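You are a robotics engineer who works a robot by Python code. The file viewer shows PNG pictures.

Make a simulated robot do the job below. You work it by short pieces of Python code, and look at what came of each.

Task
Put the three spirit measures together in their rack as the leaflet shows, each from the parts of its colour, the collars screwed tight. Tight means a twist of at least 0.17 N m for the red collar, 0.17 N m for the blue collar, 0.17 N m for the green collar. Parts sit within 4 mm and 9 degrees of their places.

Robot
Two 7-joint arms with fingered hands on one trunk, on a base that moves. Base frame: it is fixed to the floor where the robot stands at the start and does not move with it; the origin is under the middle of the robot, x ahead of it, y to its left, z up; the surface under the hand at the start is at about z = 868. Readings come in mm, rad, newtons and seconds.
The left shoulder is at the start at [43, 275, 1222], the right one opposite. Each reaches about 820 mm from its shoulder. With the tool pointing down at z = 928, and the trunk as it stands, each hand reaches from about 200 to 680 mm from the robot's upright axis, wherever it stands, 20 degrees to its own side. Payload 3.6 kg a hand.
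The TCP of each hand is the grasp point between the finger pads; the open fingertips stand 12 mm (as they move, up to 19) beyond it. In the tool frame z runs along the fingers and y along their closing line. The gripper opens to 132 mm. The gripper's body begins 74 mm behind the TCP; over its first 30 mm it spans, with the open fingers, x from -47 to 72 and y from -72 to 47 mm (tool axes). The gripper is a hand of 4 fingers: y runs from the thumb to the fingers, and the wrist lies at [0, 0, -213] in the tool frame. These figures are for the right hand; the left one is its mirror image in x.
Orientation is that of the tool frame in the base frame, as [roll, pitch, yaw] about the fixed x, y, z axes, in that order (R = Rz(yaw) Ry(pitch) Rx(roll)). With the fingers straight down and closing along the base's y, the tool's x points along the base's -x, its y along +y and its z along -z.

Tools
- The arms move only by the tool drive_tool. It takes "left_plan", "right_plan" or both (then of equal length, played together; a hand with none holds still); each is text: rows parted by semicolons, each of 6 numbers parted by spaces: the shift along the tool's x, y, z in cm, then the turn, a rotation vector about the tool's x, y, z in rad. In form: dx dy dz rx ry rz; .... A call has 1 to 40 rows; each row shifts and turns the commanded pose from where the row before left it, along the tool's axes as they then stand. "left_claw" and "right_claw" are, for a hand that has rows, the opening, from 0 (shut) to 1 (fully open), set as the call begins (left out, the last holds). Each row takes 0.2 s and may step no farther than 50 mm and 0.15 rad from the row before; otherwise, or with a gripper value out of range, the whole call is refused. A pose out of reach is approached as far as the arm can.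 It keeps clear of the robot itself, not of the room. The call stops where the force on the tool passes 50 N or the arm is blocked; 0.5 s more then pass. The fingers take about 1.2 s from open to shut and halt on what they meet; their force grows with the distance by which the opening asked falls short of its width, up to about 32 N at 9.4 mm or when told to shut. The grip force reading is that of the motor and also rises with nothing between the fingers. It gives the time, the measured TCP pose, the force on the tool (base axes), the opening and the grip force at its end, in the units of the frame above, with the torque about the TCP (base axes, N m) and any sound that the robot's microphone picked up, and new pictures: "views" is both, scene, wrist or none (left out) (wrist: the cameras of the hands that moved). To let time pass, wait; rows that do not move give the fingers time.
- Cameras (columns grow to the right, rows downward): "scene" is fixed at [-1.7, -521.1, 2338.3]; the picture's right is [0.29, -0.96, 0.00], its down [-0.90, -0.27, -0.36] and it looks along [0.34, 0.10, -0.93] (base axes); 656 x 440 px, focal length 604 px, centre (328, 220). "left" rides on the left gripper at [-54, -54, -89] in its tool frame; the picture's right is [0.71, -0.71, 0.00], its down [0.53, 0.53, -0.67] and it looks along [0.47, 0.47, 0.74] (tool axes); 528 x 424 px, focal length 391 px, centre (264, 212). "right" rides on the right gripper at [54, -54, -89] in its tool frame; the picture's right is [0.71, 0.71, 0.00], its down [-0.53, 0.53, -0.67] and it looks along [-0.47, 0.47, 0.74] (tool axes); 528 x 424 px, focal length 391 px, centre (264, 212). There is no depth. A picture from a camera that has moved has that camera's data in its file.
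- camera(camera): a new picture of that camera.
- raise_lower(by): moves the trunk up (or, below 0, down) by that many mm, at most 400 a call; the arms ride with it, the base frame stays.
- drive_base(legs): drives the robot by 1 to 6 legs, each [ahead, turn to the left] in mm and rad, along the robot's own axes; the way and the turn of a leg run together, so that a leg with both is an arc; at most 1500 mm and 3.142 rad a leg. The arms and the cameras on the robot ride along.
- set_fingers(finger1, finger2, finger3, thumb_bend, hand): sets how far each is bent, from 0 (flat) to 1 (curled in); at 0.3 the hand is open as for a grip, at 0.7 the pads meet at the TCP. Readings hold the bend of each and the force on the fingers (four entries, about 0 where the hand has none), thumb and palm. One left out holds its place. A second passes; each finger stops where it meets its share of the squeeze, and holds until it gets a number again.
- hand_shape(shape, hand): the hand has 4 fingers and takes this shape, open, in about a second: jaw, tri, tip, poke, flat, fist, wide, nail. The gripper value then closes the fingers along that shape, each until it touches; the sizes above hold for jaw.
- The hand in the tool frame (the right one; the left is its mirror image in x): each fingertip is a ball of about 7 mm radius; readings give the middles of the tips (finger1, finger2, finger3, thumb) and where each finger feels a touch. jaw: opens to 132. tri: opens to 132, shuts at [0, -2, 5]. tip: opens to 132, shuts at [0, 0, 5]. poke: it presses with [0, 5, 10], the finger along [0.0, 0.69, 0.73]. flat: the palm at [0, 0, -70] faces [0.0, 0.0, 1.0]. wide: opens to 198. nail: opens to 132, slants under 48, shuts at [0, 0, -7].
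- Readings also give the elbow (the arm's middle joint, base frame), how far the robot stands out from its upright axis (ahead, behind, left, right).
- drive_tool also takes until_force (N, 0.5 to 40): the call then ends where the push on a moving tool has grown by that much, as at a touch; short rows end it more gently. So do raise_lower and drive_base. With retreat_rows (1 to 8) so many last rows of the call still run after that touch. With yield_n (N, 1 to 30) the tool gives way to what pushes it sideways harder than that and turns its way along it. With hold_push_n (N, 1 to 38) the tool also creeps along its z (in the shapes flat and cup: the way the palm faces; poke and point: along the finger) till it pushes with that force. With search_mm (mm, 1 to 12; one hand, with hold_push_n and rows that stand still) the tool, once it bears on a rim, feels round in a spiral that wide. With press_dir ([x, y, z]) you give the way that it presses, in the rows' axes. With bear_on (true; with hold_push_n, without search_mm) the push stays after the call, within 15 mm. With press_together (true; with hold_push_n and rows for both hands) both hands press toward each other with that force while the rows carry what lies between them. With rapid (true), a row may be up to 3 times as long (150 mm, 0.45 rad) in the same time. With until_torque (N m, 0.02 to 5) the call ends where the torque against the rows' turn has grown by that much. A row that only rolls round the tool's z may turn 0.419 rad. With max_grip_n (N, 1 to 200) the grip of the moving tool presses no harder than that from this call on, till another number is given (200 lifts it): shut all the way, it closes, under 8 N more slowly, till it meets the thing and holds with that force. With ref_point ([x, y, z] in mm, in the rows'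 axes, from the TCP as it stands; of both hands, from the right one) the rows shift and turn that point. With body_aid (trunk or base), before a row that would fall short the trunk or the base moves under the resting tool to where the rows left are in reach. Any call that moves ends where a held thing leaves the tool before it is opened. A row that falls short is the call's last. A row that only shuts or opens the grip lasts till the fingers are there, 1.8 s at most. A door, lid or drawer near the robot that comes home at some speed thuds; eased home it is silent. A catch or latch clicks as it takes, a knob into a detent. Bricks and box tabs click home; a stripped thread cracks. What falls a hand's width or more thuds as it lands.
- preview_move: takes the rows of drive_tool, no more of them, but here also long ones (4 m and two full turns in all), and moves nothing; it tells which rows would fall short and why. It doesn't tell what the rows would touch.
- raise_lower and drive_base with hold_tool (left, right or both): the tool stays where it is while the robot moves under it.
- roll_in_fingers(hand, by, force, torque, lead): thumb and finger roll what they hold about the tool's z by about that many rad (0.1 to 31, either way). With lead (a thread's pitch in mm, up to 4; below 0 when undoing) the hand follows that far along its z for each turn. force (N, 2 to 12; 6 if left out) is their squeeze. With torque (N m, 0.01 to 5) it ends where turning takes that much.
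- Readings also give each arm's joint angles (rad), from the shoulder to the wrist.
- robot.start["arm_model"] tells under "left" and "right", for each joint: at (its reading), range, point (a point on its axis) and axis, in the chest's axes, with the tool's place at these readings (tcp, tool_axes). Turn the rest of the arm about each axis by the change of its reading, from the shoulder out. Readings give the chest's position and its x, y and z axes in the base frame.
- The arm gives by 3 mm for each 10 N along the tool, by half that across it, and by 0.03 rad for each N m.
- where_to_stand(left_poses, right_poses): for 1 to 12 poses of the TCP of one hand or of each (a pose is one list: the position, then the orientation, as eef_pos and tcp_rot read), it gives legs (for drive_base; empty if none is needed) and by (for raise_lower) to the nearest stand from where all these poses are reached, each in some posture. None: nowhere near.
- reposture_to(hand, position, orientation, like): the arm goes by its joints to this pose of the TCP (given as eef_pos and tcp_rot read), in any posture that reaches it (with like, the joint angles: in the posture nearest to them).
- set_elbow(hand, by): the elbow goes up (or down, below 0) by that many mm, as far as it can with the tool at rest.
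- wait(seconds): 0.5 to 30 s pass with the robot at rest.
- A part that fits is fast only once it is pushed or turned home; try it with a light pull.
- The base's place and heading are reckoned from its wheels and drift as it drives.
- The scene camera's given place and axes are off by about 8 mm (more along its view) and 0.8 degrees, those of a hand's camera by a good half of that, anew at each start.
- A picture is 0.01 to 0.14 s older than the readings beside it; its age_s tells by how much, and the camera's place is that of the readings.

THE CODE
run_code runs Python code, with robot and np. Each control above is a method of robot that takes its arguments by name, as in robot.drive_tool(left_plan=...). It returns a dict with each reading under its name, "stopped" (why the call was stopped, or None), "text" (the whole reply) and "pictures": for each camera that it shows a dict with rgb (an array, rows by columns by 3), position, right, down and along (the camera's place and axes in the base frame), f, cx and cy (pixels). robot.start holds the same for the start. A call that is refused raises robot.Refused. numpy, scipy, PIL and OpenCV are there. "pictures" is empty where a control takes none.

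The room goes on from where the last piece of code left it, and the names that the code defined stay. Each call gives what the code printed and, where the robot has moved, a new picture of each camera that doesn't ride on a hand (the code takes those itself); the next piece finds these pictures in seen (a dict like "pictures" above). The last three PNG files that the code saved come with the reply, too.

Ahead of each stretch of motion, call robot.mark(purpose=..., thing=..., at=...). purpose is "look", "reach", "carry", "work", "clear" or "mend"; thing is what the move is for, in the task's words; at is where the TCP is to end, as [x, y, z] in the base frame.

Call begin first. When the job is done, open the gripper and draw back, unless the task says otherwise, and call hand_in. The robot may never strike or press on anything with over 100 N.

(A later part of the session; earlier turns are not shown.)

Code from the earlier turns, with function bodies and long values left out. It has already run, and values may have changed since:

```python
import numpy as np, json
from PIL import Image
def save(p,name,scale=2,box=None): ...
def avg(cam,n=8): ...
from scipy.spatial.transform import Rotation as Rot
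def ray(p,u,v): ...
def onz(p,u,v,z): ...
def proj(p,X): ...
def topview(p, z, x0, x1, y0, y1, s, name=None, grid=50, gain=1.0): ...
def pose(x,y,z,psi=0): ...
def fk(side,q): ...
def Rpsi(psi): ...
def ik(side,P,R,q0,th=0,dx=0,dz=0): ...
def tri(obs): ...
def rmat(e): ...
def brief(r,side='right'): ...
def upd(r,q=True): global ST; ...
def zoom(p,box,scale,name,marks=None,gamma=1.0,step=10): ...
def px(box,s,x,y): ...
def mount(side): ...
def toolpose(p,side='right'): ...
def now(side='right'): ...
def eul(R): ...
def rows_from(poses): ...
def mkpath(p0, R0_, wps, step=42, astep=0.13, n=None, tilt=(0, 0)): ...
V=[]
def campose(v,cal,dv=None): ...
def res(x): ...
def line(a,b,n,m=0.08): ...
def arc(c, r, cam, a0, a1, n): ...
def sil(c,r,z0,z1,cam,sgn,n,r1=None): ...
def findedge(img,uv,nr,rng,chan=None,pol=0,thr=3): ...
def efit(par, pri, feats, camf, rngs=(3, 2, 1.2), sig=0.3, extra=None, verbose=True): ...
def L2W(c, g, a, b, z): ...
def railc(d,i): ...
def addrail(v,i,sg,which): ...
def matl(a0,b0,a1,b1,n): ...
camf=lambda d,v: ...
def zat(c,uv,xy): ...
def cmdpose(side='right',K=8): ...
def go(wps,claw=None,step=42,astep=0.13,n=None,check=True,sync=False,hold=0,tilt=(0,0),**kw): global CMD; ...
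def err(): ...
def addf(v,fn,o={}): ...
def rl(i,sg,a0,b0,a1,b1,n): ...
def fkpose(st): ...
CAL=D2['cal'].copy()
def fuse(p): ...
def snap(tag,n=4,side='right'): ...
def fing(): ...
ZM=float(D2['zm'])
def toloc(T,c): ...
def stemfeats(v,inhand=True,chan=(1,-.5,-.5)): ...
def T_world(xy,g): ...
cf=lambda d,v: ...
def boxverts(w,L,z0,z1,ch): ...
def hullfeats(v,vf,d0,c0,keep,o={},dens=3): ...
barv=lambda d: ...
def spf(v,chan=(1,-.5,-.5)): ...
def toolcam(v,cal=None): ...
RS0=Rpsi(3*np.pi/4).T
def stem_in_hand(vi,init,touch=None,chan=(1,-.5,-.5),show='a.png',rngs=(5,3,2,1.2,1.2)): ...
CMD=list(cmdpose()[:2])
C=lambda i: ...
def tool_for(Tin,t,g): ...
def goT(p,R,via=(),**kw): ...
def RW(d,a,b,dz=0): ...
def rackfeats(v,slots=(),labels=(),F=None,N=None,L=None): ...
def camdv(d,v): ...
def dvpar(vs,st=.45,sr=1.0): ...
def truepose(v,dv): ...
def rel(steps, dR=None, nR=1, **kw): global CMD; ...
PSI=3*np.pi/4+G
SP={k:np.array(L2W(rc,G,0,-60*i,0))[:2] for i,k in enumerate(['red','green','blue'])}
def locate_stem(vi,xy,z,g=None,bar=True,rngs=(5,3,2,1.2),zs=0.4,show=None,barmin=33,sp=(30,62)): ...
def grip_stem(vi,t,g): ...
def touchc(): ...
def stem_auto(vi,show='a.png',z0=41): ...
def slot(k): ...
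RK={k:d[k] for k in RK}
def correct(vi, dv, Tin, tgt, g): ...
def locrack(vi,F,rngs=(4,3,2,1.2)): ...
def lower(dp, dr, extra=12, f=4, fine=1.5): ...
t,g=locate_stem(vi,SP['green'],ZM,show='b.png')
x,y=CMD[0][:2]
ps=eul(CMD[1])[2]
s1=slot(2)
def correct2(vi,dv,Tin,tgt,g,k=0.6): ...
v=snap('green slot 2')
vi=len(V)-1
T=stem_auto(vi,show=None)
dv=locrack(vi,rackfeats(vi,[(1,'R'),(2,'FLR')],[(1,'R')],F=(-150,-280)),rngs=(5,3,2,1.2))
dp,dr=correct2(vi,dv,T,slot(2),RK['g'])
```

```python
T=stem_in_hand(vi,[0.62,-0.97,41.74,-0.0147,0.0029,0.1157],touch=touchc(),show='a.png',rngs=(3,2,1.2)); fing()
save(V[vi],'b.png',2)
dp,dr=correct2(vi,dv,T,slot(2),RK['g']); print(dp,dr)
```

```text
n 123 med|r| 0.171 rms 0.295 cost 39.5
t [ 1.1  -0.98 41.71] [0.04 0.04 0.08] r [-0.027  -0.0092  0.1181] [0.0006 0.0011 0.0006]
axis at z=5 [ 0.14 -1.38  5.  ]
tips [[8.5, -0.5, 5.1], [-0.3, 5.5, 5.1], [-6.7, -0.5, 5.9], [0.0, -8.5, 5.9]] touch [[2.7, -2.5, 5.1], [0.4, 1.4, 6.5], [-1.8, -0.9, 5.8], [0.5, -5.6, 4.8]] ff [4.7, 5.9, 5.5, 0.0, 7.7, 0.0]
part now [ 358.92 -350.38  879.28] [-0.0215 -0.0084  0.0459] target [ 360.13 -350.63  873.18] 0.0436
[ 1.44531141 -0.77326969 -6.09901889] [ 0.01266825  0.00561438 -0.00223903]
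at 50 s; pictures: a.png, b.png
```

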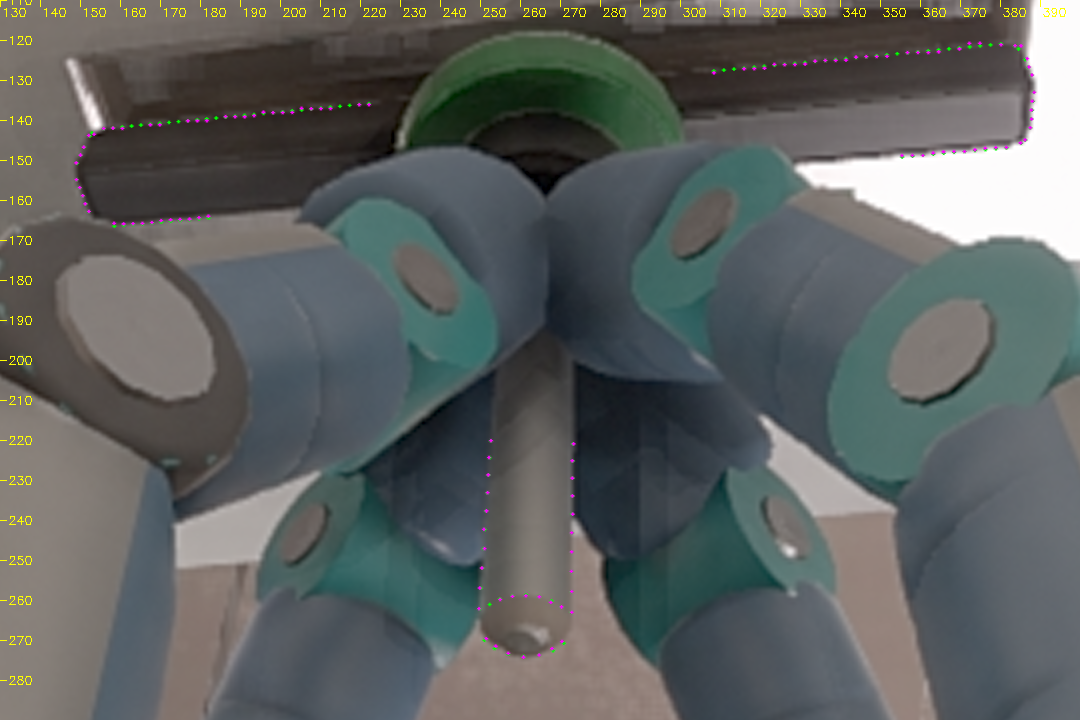

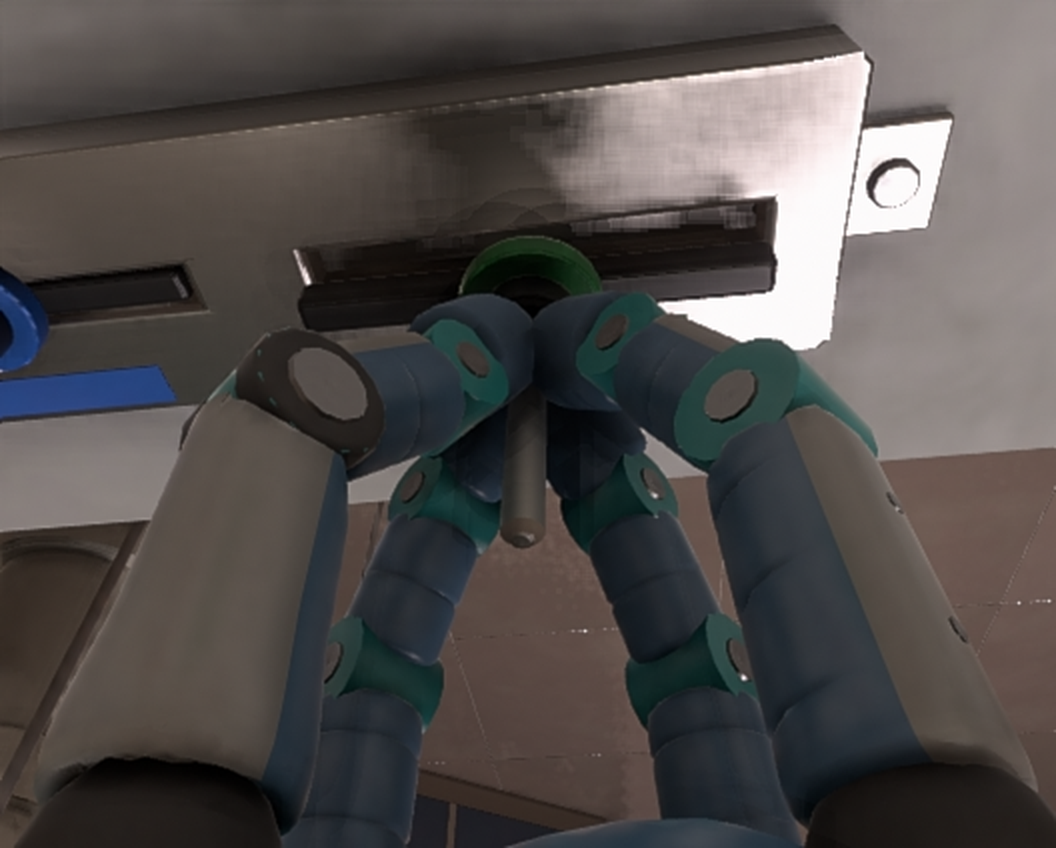

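```python
dp[0]=1.0
lower(dp,dr*0.6,extra=14); fing(); v=snap('green in'); save(v,'a.png',1.5); print('bar bottom',v['tp'][2]-T[0][2])
```

```text
t 53.1 stop stopped in row 12 (right hand): the force on the tool changed by as much as was asked; the commanded pose now lies on the row's line, as far along as the tool got | pos [358.7, -349.8, 908.6] tilt [-0.0086 -0.012 ] psi 2.2846 | F [0.2, 2.9, 2.3] T [0.03, -0.02, 0.0] w 0.8 gf 8.3
  > stopped in row 12 (right hand): the force on the tool changed by as much as was asked; the commanded pose now lies on the row's line, as far along as the tool got
tips [[7.5, 0.3, 4.3], [0.0, 5.4, 4.6], [-6.7, -0.5, 5.9], [-0.3, -9.0, 6.3]] touch [[2.6, -1.0, 4.8], [0.1, 0.4, 4.5], [-3.1, -0.8, 6.0], [0.6, -5.0, 6.1]] ff [6.1, 7.6, 7.8, 0.0, 10.8, 0.0]
view 21 green in tool [ 358.48 -349.59  907.31] [-0.0085 -0.0131  2.2845] err None
bar bottom 865.6028193830462
at 53 s; pictures: scene, a.png
```

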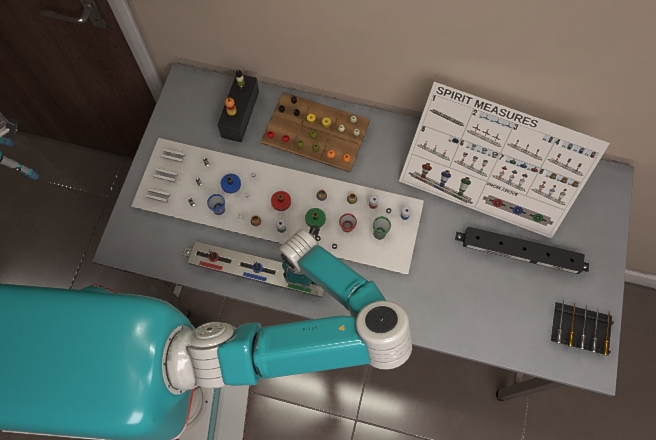

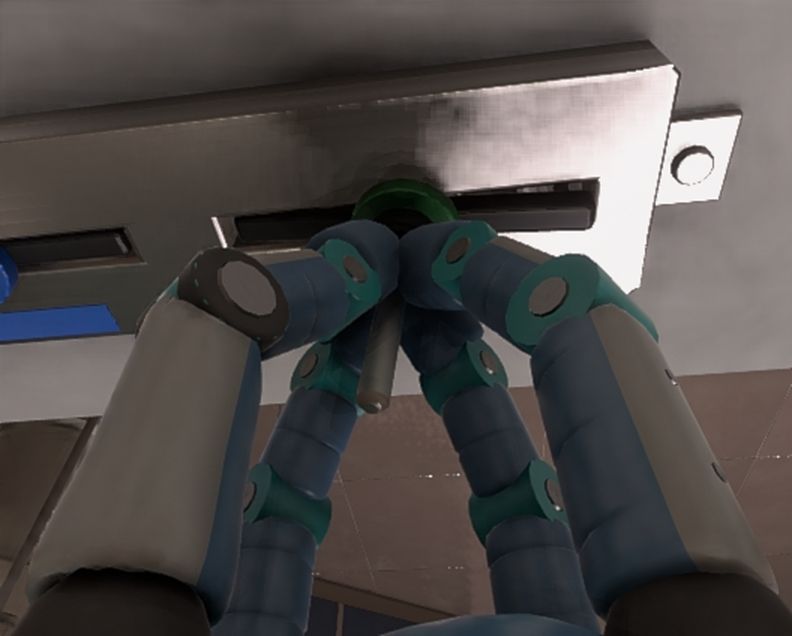

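```python
vi=len(V)-1
best=None
for rx in(-0.16,-0.12):
  for rz in (0.08,0.11):
    R_=RS0@Rot.from_rotvec([rx,0,rz]).as_matrix(); t_=np.array([0,-2.2,5])-R_[:,2]*(41.5-5)
    T=stem_in_hand(vi,np.r_[t_,rx,0,rz],touch=touchc(),show='a.png',rngs=(6,4,3,2,1.2))
dv=locrack(vi,rackfeats(vi,[(1,'R'),(2,'FL')],[(1,'R')],F=(-150,-280)),rngs=(5,3,2,1.2))
dp,dr=correct2(vi,dv,T,slot(2),RK['g'],1); print(dp,dr)
tp,tR=truepose(V[vi],dv)
for a in(1,-1): print('end',a,(Rot.from_euler('z',-RK['g']).apply(tp+tR@(T[0]+T[1]@[0,a*43.6,0])-slot(2))).round(1))
zoom(V[vi],(130,100,430,200),5,'b.png',None,0.6)
```

```text
n 101 med|r| 0.15 rms 0.351 cost 35.0
t [ 3.55  0.47 40.61] [0.06 0.05 0.11] r [-0.1228 -0.0124  0.1137] [0.0007 0.0013 0.0008]
axis at z=5 [-0.02 -2.12  5.  ]
n 112 med|r| 0.26 rms 0.525 cost 73.8
t [ 3.02  1.32 40.27] [0.05 0.06 0.11] r [-0.1256  0.0103  0.1476] [0.0008 0.0013 0.0009]
axis at z=5 [-0.11 -1.86  5.  ]
n 103 med|r| 0.156 rms 0.367 cost 37.3
t [ 3.55  0.47 40.61] [0.06 0.05 0.11] r [-0.1227 -0.0124  0.1136] [0.0007 0.0013 0.0008]
axis at z=5 [-0.02 -2.12  5.  ]
n 111 med|r| 0.261 rms 0.508 cost 71.0
t [ 3.02  1.32 40.27] [0.05 0.06 0.11] r [-0.1256  0.0102  0.1475] [0.0008 0.0013 0.0009]
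axis at z=5 [-0.11 -1.86  5.  ]
n 41 med|r| 0.137 rms 0.223 cost 8.7
dv [-0.16 -0.53  0.14 -0.36 -0.15  0.08]
part now [ 359.23 -352.66  867.14] [-0.1092  0.0202  0.0751] target [ 360.13 -350.63  873.18] 0.0436
[ 0.36131229 -2.38453542  6.05797663] [ 0.11018142 -0.01370165 -0.03254267]
end 1 [ -2.5  41.3 -10.8]
end -1 [  0.5 -45.3  -1.3]
at 53 s; pictures: a.png, b.png
```

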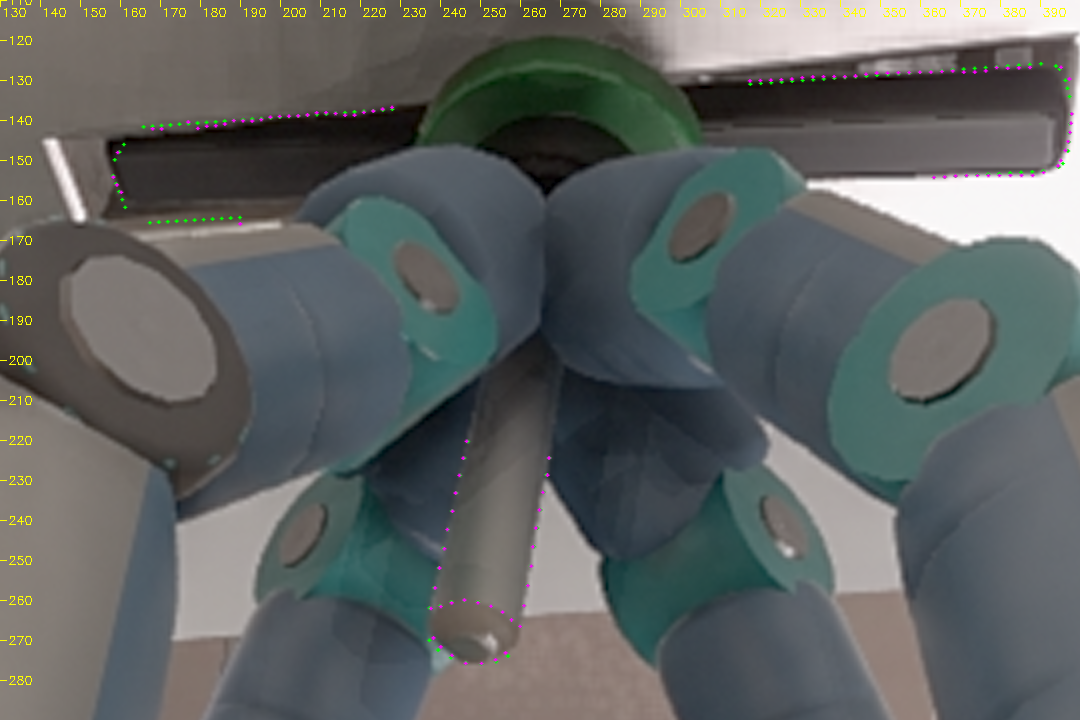

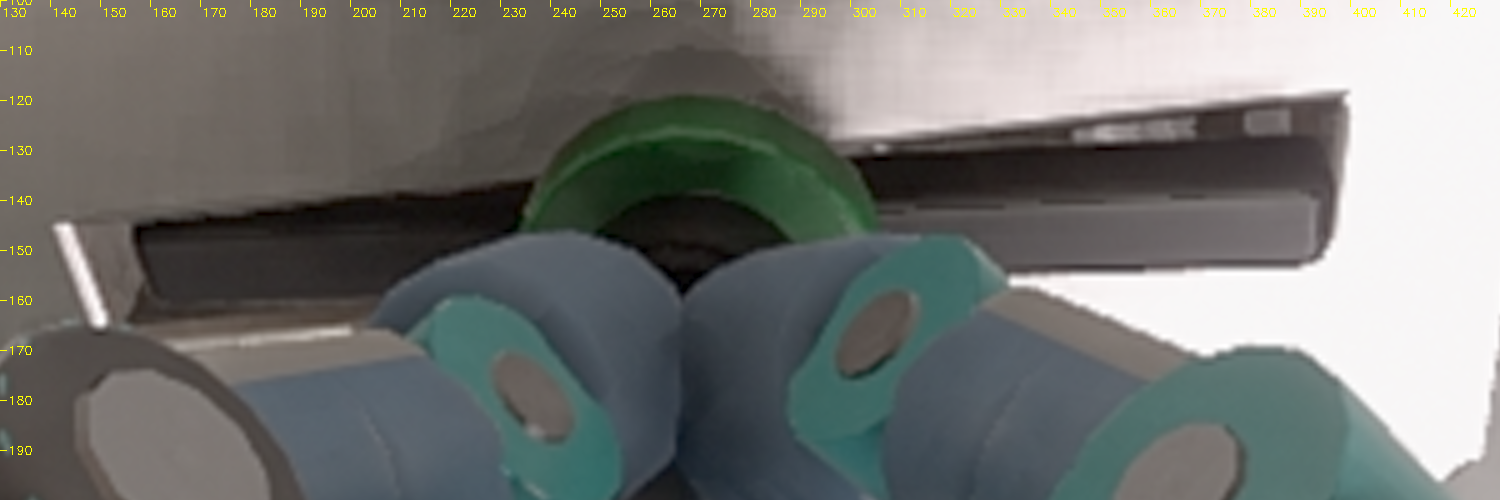

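```python
robot.mark(purpose='mend',thing='green stem',at=[359,-352,904])
T=stem_in_hand(vi,[3.55,0.47,40.61,-0.1228,-0.0124,0.1137],touch=touchc(),show=None,rngs=(2,1.2))
CMD=list(cmdpose()[:2]); print('cmd',CMD[0].round(2),'true',tp.round(2))
arm=-(tR@T[0])   # bar centre -> TCP
steps=[(0,1.0,0.8),(0.4,1.0,0.3)]; P=[(CMD[0].copy(),CMD[1].copy())]
for s_ in steps: P.append((P[-1][0]+s_,P[-1][1]))
p0,R0_=P[-1]
for k in(1,2,3):
    Rk=Rot.from_rotvec(np.array([0.10,0.0,0])*k/3).as_matrix(); P.append((p0-arm+Rk@arm+[0,0,-1.2*k],Rk@R0_))
r=upd(robot.drive_tool(right_plan=rows_from(P))); CMD=list(P[-1])
v=snap('green mend'); zoom(v,(130,90,430,290),4,'b.png',None,0.6)
```

```text
n 103 med|r| 0.157 rms 0.364 cost 37.1
t [ 3.55  0.47 40.6 ] [0.06 0.05 0.11] r [-0.1228 -0.0124  0.1136] [0.0007 0.0013 0.0008]
axis at z=5 [-0.02 -2.12  5.  ]
cmd [ 359.47 -351.3   906.2 ] true [ 358.32 -350.12  907.46]
t 54.6 stop None | pos [361.3, -352.2, 905.1] tilt [-0.0816 -0.088 ] psi 2.2886 | F [-1.9, 1.3, 3.3] T [-0.01, 0.02, -0.02] w 1.1 gf 7.0
view 22 green mend tool [ 359.9  -352.54  905.38] [-0.0808 -0.0879  2.2874] err [0.03 0.82 1.64]
at 55 s; pictures: scene, b.png
```

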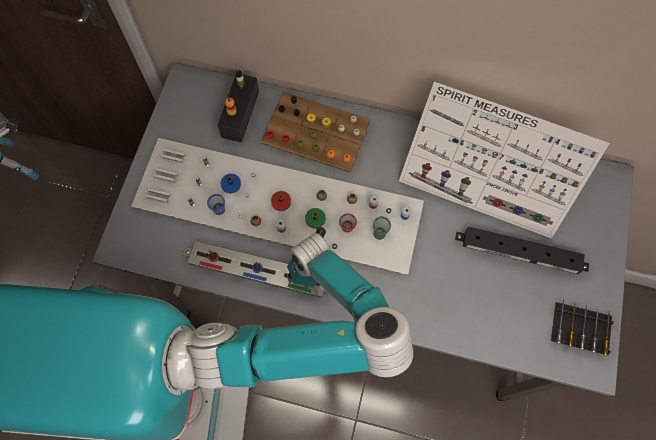

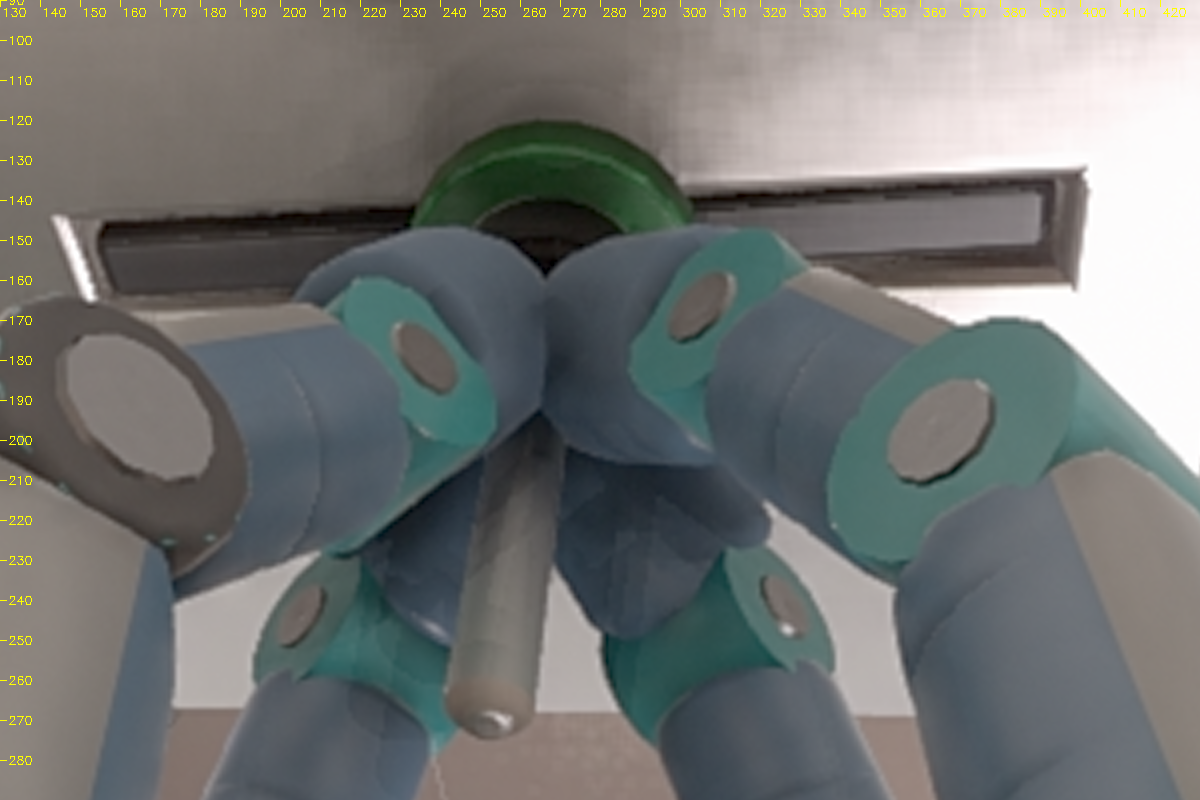

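```python
robot.mark(purpose='clear',thing='green stem',at=[360,-352,955])
rel([(0,0,0)]*2,claw=0.3)
x,y=CMD[0][:2]
go([(x,y+1,935,2.29),(x+1,y+3,955,2.32)],step=25)
v=snap('green placed'); vi=len(V)-1; save(v,'a.png',2)
t,g=locate_stem(vi,slot(2)[:2],863.2,bar=False,zs=1.0)
a=zoom(V[12],(440,55,528,140),7,None,None,0.7); b=zoom(V[17],(440,55,528,140),7,None,None,0.7)
Image.fromarray(np.hstack([a,b])).save('b.png')
```

```text
t 56.1 stop None | pos [359.8, -353.3, 902.6] tilt [-0.0796 -0.086 ] psi 2.2886 | F [-0.4, -0.5, 0.1] T [0.03, 0.0, 0.0] w 39.8 gf 0.1
  > right_mean force: [-0.41, 0.12, 0.88]
t 57.3 stop None | pos [360.1, -350.8, 955.4] tilt [0.0016 0.003 ] psi 2.3166 | F [0.0, 0.5, -0.2] T [-0.01, -0.02, -0.01] w 39.8 gf 0.0
view 23 green placed tool [ 359.57 -350.81  955.36] [0.0021 0.0017 2.3169] err [-1.3  -0.44  0.36]
n 51 med|r| 0.146 rms 0.336 cost 19.2
stem at [ 358.48 -351.54  861.7 ] [0.39 0.02 0.58] g 0.044
at 57 s; pictures: scene, a.png, b.png
```

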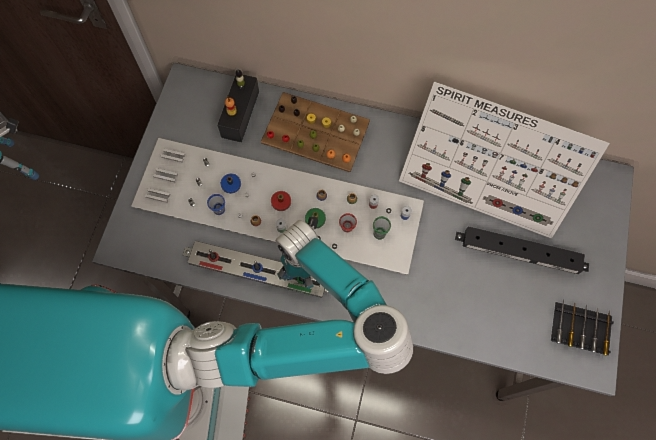

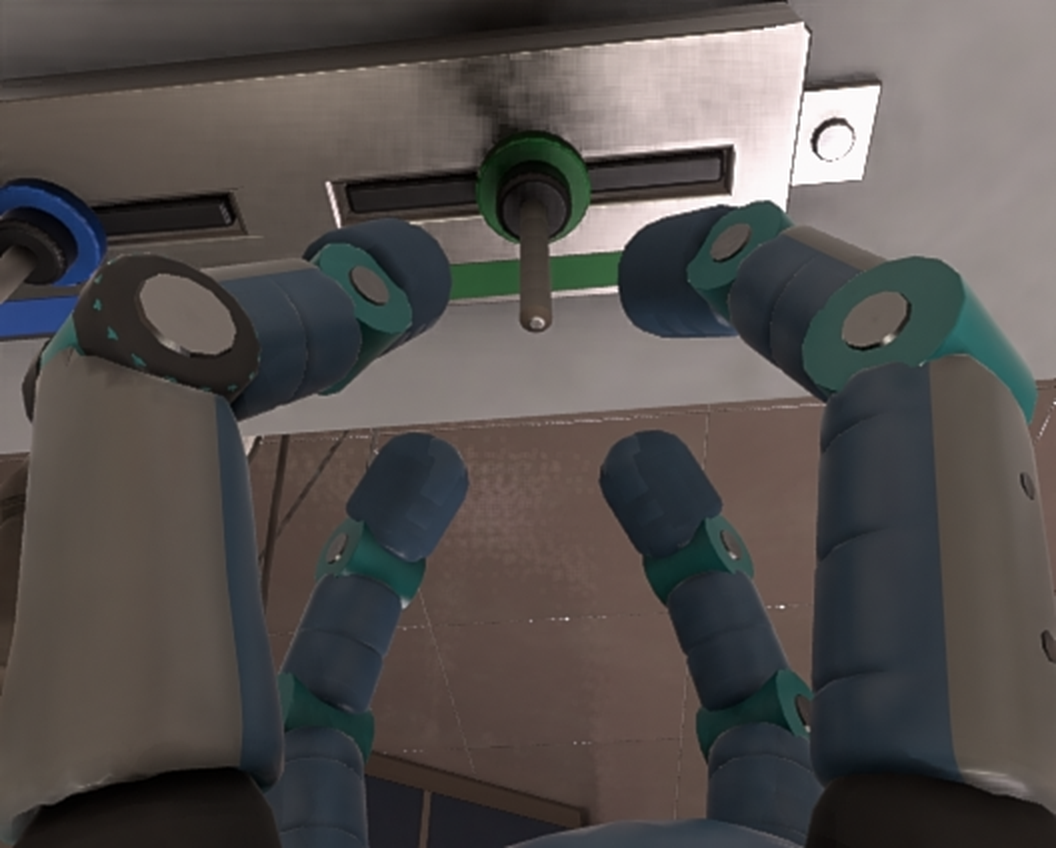

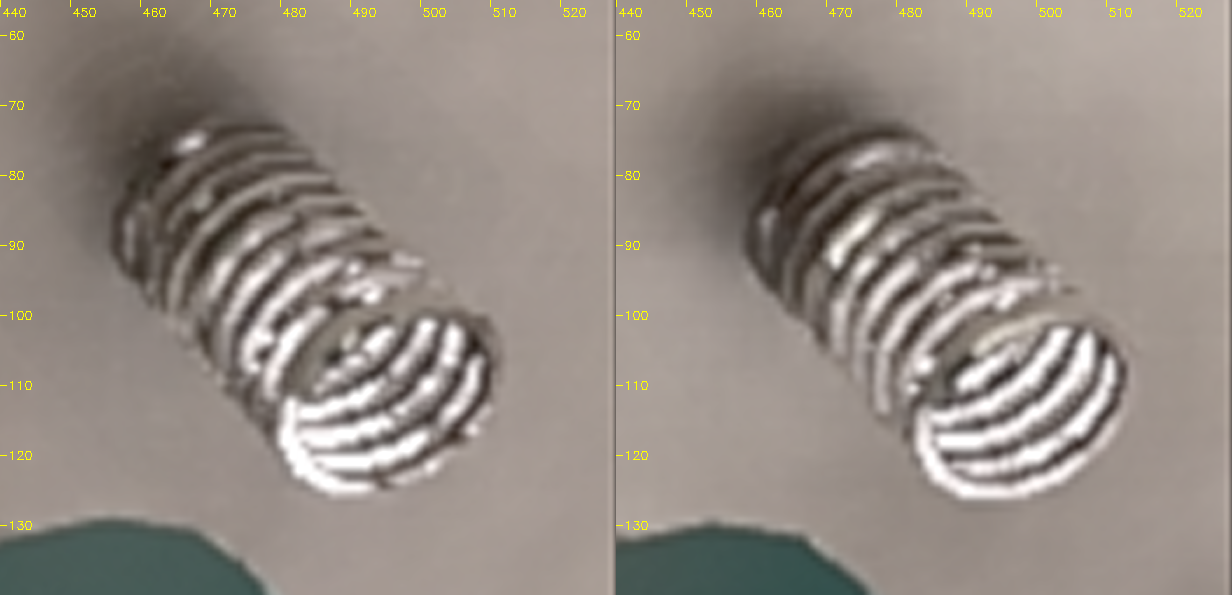

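```python
def C(i): return campose(V[i],CAL,V[i].get('dv'))
dv=locrack(23,rackfeats(23,[(1,'R'),(2,'FLR')],[],F=(-140,-280))+[(23,lambda d,c,b=b:line(RW(d,-2*d['P']+15,d[b]),RW(d,-2*d['P']+6,d[b]),5),{}) for b in('lb0','lb1')]+[(23,lambda d,c,b=b:line(RW(d,-2*d['P']-17,d[b]),RW(d,-2*d['P']-7,d[b]),5),{}) for b in('lb0','lb1')])
t,g=locate_stem(23,slot(2)[:2],863.2,bar=False,zs=0.3); print(slot(2))
def cylf(v,key,r,z0,z1,parts='bst',o={},r1=None,n=9):
    g=lambda d,x:(d[x] if isinstance(x,str) else (x(d) if callable(x) else x)); r1=r if r1 is None else r1; F=[]
    if 'b' in parts: F.append((v,lambda d,c:arc([*d[key],g(d,z0)],g(d,r),c,105,255,n),o))
    if 't' in parts: F.append((v,lambda d,c:arc([*d[key],g(d,z1)],g(d,r1),c,-80,80,n),o))
    if 's' in parts: F+=[(v,lambda d,c,a=a:sil(d[key],g(d,r),g(d,z0)+1,g(d,z1)-1,c,a,n,g(d,r1)),o) for a in(1,-1)]
    return F
for i,b,t_ in((12,(470,84.5),(496,112)),(17,(472,85),(498,113))):
    B=onz(C(i),*b,ZM+.5); print(B.round(1),zat(C(i),t_,B[:2]))
par=dict(s0=np.array([469.5,-14.5]),s1=np.array([529.5,-12.]),s2=np.array([589.5,-9.5]),r=6.,z1=895.)
par['s0']=onz(C(12),470,84.5,ZM+.5)[:2]; par['s1']=onz(C(17),472,85,ZM+.5)[:2]; par['s2']=2*par['s1']-par['s0']
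F=cylf(12,'s0','r',ZM+.5,'z1')+cylf(17,'s1','r',ZM+.5,'z1')+cylf(8,'s1','r',ZM+.5,'z1','bs')+cylf(8,'s2','r',ZM+.5,'z1','ts')+cylf(18,'s0','r',ZM+.5,'z1','bt')
d,info=efit(par,{k:(par[k],3) for k in par},F,lambda d,v:C(v),rngs=(3,2,1.5)); print(d)
ims=[zoom(V[12],(440,55,528,140),5,None,info['marks'][12],0.7),zoom(V[17],(440,55,528,140),5,None,info['marks'][17],0.7),zoom(V[8],(250,0,338,85),5,None,info['marks'][8],0.7)]
Image.fromarray(np.hstack(ims)).save('a.png')
```

```text
n 66 med|r| 0.167 rms 0.265 cost 20.7
dv [ 0.76  0.18 -0.07 -0.18 -0.64 -1.95]
n 50 med|r| 0.205 rms 0.304 cost 17.6
stem at [ 360.14 -351.39  862.99] [0.19 0.02 0.28] g 0.044
[ 360.1302596 -350.6326566  873.1751266]
[470.4 -15.5 865.2] 892.0218611115504
[529.8 -11.5 865.2] 892.3539136989084
n 140 med|r| 0.415 rms 0.672 cost 128.8
{'s0': array([470.18627927, -15.20499663]), 's1': array([529.283937  , -11.99410766]), 's2': array([589.79645656,  -9.08715471]), 'r': np.float64(5.8765556927345335), 'z1': np.float64(892.1458732621762)}
at 57 s; pictures: a.png
```

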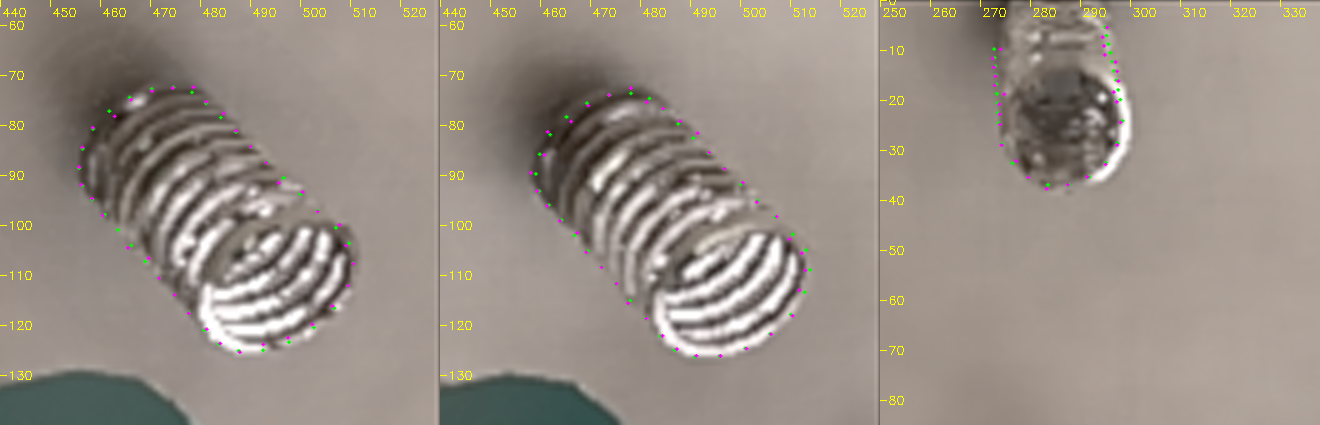

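```python
SPR=[np.array([470.2,-15.2]),np.array([529.5,-12.2]),np.array([589.5,-9.3])]
AX={'green':np.array([360.14,-351.3])}
robot.mark(purpose='reach',thing='spring',at=[*SPR[0],890])
x,y=CMD[0][:2]
go([(x+15,y+40,972,2.34),(425,-110,978,2.38),(SPR[0][0]-2,SPR[0][1]-4,955,PSI),(SPR[0][0]+1,SPR[0][1],920,PSI)],claw=0.22,step=42)
v=snap('spring0 above'); vi=len(V)-1; save(v,'a.png',2)
def locate_cyl(vi,xy,r,z0,z1,parts='bst',r1=None,show=None,rngs=(5,3,2,1.5),free={},o={}):
    par=dict(c=np.array(xy,float),r=r,z1=z1,r1=r if r1 is None else r1)
    pri=dict(c=(par['c'],3),r=(r,free.get('r',.05)),z1=(z1,free.get('z1',.3)),r1=(par['r1'],free.get('r',.05)))
    d,info=efit(par,pri,cylf(vi,'c','r',z0,'z1',parts,o,'r1',n=12),lambda d,v:C(v),rngs=rngs); print({k:np.round(x,2) for k,x in d.items()},info['sd']['c'].round(2))
    if show:
        m=info['marks'][vi][0]; x0,y0=m.min(0)-15; x1,y1=m.max(0)+15
        zoom(V[vi],(x0,y0,x1,y1),min(700/(x1-x0),600/(y1-y0)),show,info['marks'][vi],0.7)
    return d
d=locate_cyl(vi,SPR[0],5.9,ZM+.5,892.2,show='b.png',free=dict(r=.3,z1=1))
```

```text
t 60.1 stop None | pos [472.5, -14.4, 921.3] tilt [-0.0004  0.005 ] psi 2.3956 | F [-0.4, -0.3, -0.1] T [0.01, -0.02, 0.02] w 28.8 gf 0.1
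view 24 spring0 above tool [471.69 -14.22 921.18] [0.     0.0041 2.3957] err [0.49 0.98 1.18]
n 47 med|r| 0.219 rms 0.483 cost 26.2
{'c': array([468.96, -14.19]), 'r': np.float64(5.72), 'z1': np.float64(890.98), 'r1': np.float64(5.94)} [0.1  0.03]
at 60 s; pictures: scene, a.png, b.png
```

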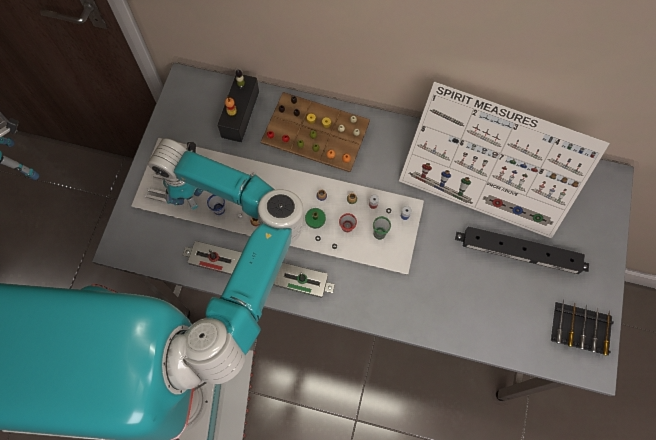

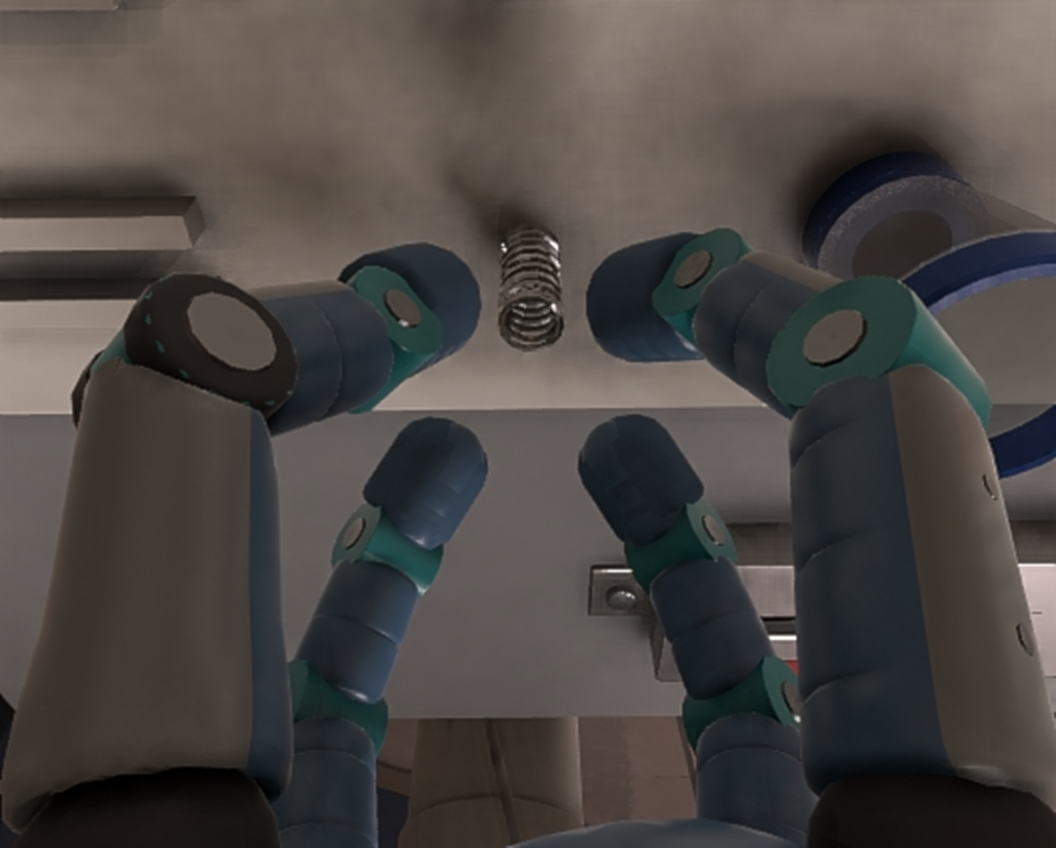

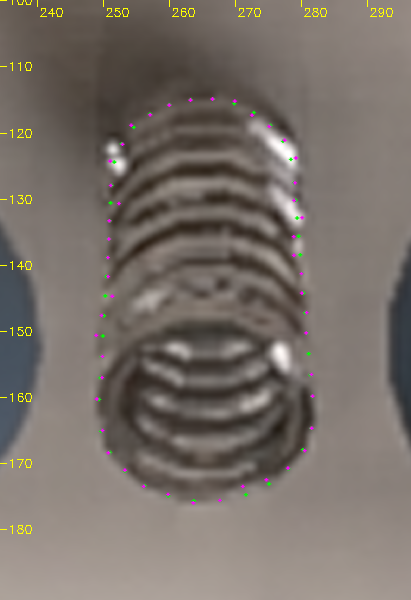

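```python
def down_to(vi,xy,z,claw=None,n=3):
    tp=V[vi]['tp']+(V[vi]['dv'][:3] if 'dv' in V[vi] else 0); dp=np.r_[xy,z]-tp
    wl={3:(.6,.4,0),4:(.5,.4,.1,0)}[n]; wz={3:(.33,.4,.27),4:(.2,.3,.3,.2)}[n]
    return rel([(dp[0]*a,dp[1]*a,dp[2]*b) for a,b in zip(wl,wz)],**({} if claw is None else dict(claw=claw)))
down_to(vi,[469.5,-14.4],889.5,claw=0.15)
v=snap('spring0 pre'); vi=len(V)-1; save(v,'a.png',2); fing()
d=locate_cyl(vi,[469.5,-14.4],5.85,ZM+.5,891.7,show='b.png',free=dict(r=.3,z1=1))
```

```text
t 61.1 stop None | pos [469.1, -14.4, 887.2] tilt [-0.0004  0.003 ] psi 2.3956 | F [0.4, -0.5, -1.2] T [0.0, 0.0, -0.02] w 19.0 gf 0.1
view 25 spring0 pre tool [468.91 -14.77 887.15] [0.0009 0.0036 2.3958] err [-0.1   0.61 -1.17]
tips [[14.4, 0.3, 3.9], [-0.1, 13.4, 3.9], [-13.5, 0.9, 3.7], [-0.1, -14.3, 5.4]] touch None ff [0.0, 0.1, 0.0, 0.0, 0.1, 0.1]
n 28 med|r| 0.326 rms 0.584 cost 22.8
{'c': array([469.77, -14.69]), 'r': np.float64(5.47), 'z1': np.float64(892.11), 'r1': np.float64(6.1)} [0.21 0.03]
at 61 s; pictures: scene, a.png, b.png
```

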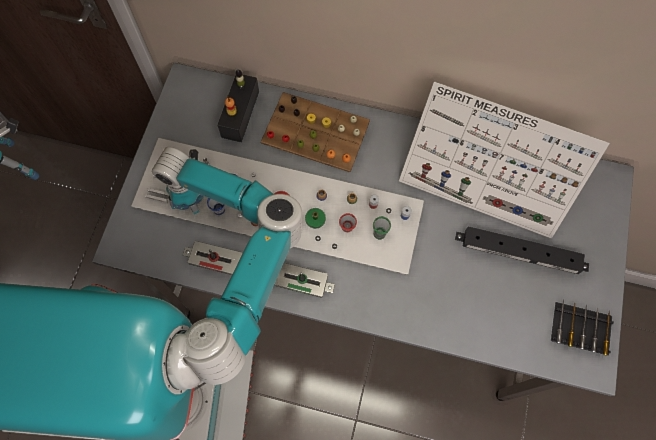

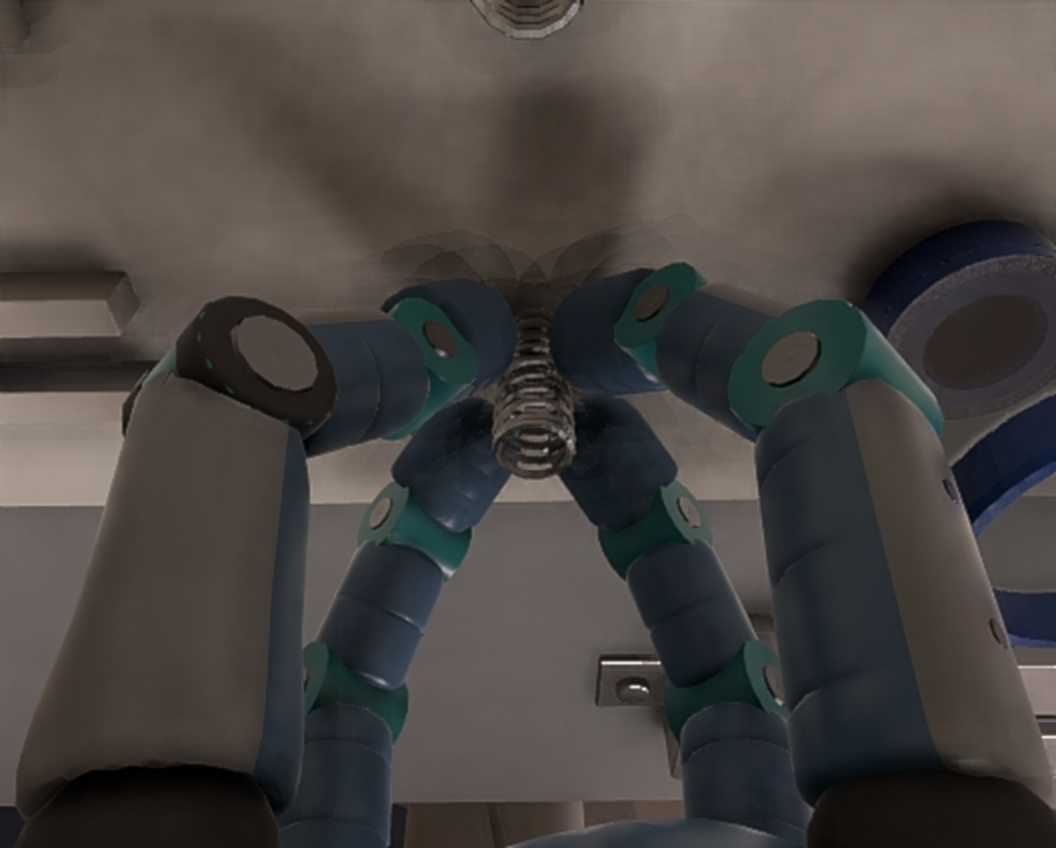

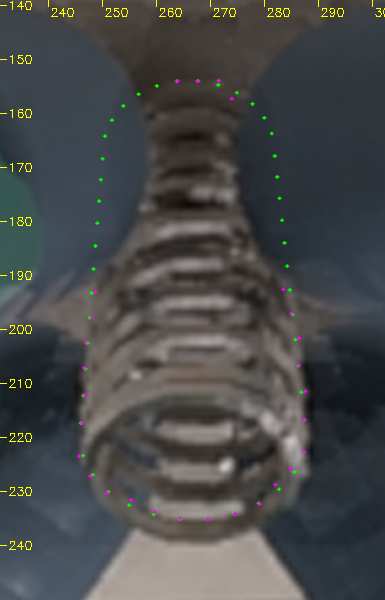

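```python
rel([(0,0,0)]*5,claw=0.0,max_grip_n=4); fing()
v=snap('spring0 grip'); a=zoom(v,(200,120,330,260),5,None,None,0.6)
robot.mark(purpose='carry',thing='spring',at=[*slot(0)[:2],912])
x,y=CMD[0][:2]
go([(x,y,915,PSI),(x-12,y-3,960,PSI),(390,-85,975,PSI),(slot(0)[0]+1.5,slot(0)[1],968,PSI)],step=36); fing()
v=snap('spring0 over red'); b=zoom(v,(200,120,330,260),5,None,None,0.6); Image.fromarray(np.hstack([a,b])).save('a.png'); save(v,'b.png',2)
```

```text
t 62.9 stop None | pos [469.4, -16.3, 886.7] tilt [-0.0016  0.003 ] psi 2.3956 | F [0.5, 0.1, 0.4] T [-0.01, 0.01, 0.04] w 9.6 gf 3.9
  > right_mean force: [-0.1, 0.09, 0.23]
tips [[11.4, 0.4, 5.2], [-0.5, 11.1, 4.8], [-11.2, -0.5, 5.4], [0.5, -10.8, 5.3]] touch [[6.8, -0.1, 4.6], [-0.6, 6.6, 4.7], [-5.5, -0.1, 5.1], [0.6, -6.3, 4.4]] ff [3.8, 4.1, 3.8, 0.1, 3.7, 0.1]
view 26 spring0 grip tool [469.07 -15.73 886.9 ] [0.0002 0.0036 2.396 ] err [ 0.06 -0.35 -1.43]
t 65.0 stop None | pos [351.6, -121.5, 968.1] tilt [0.0036 0.    ] psi 2.4056 | F [-0.6, 0.0, -0.3] T [-0.01, -0.01, 0.01] w 10.1 gf 4.4
tips [[11.4, 0.4, 5.2], [-0.5, 11.1, 4.8], [-11.2, -0.5, 5.4], [0.5, -10.8, 5.3]] touch [[6.3, 1.5, 5.1], [-1.0, 5.9, 4.7], [-6.8, -1.0, 5.5], [0.4, -5.7, 5.0]] ff [3.6, 3.3, 3.0, 0.0, 3.2, 0.0]
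view 27 spring0 over red tool [ 351.24 -121.19  967.41] [ 0.0034 -0.0004  2.4046] err [-0.35 -0.71 -0.59]
at 65 s; pictures: scene, a.png, b.png
```

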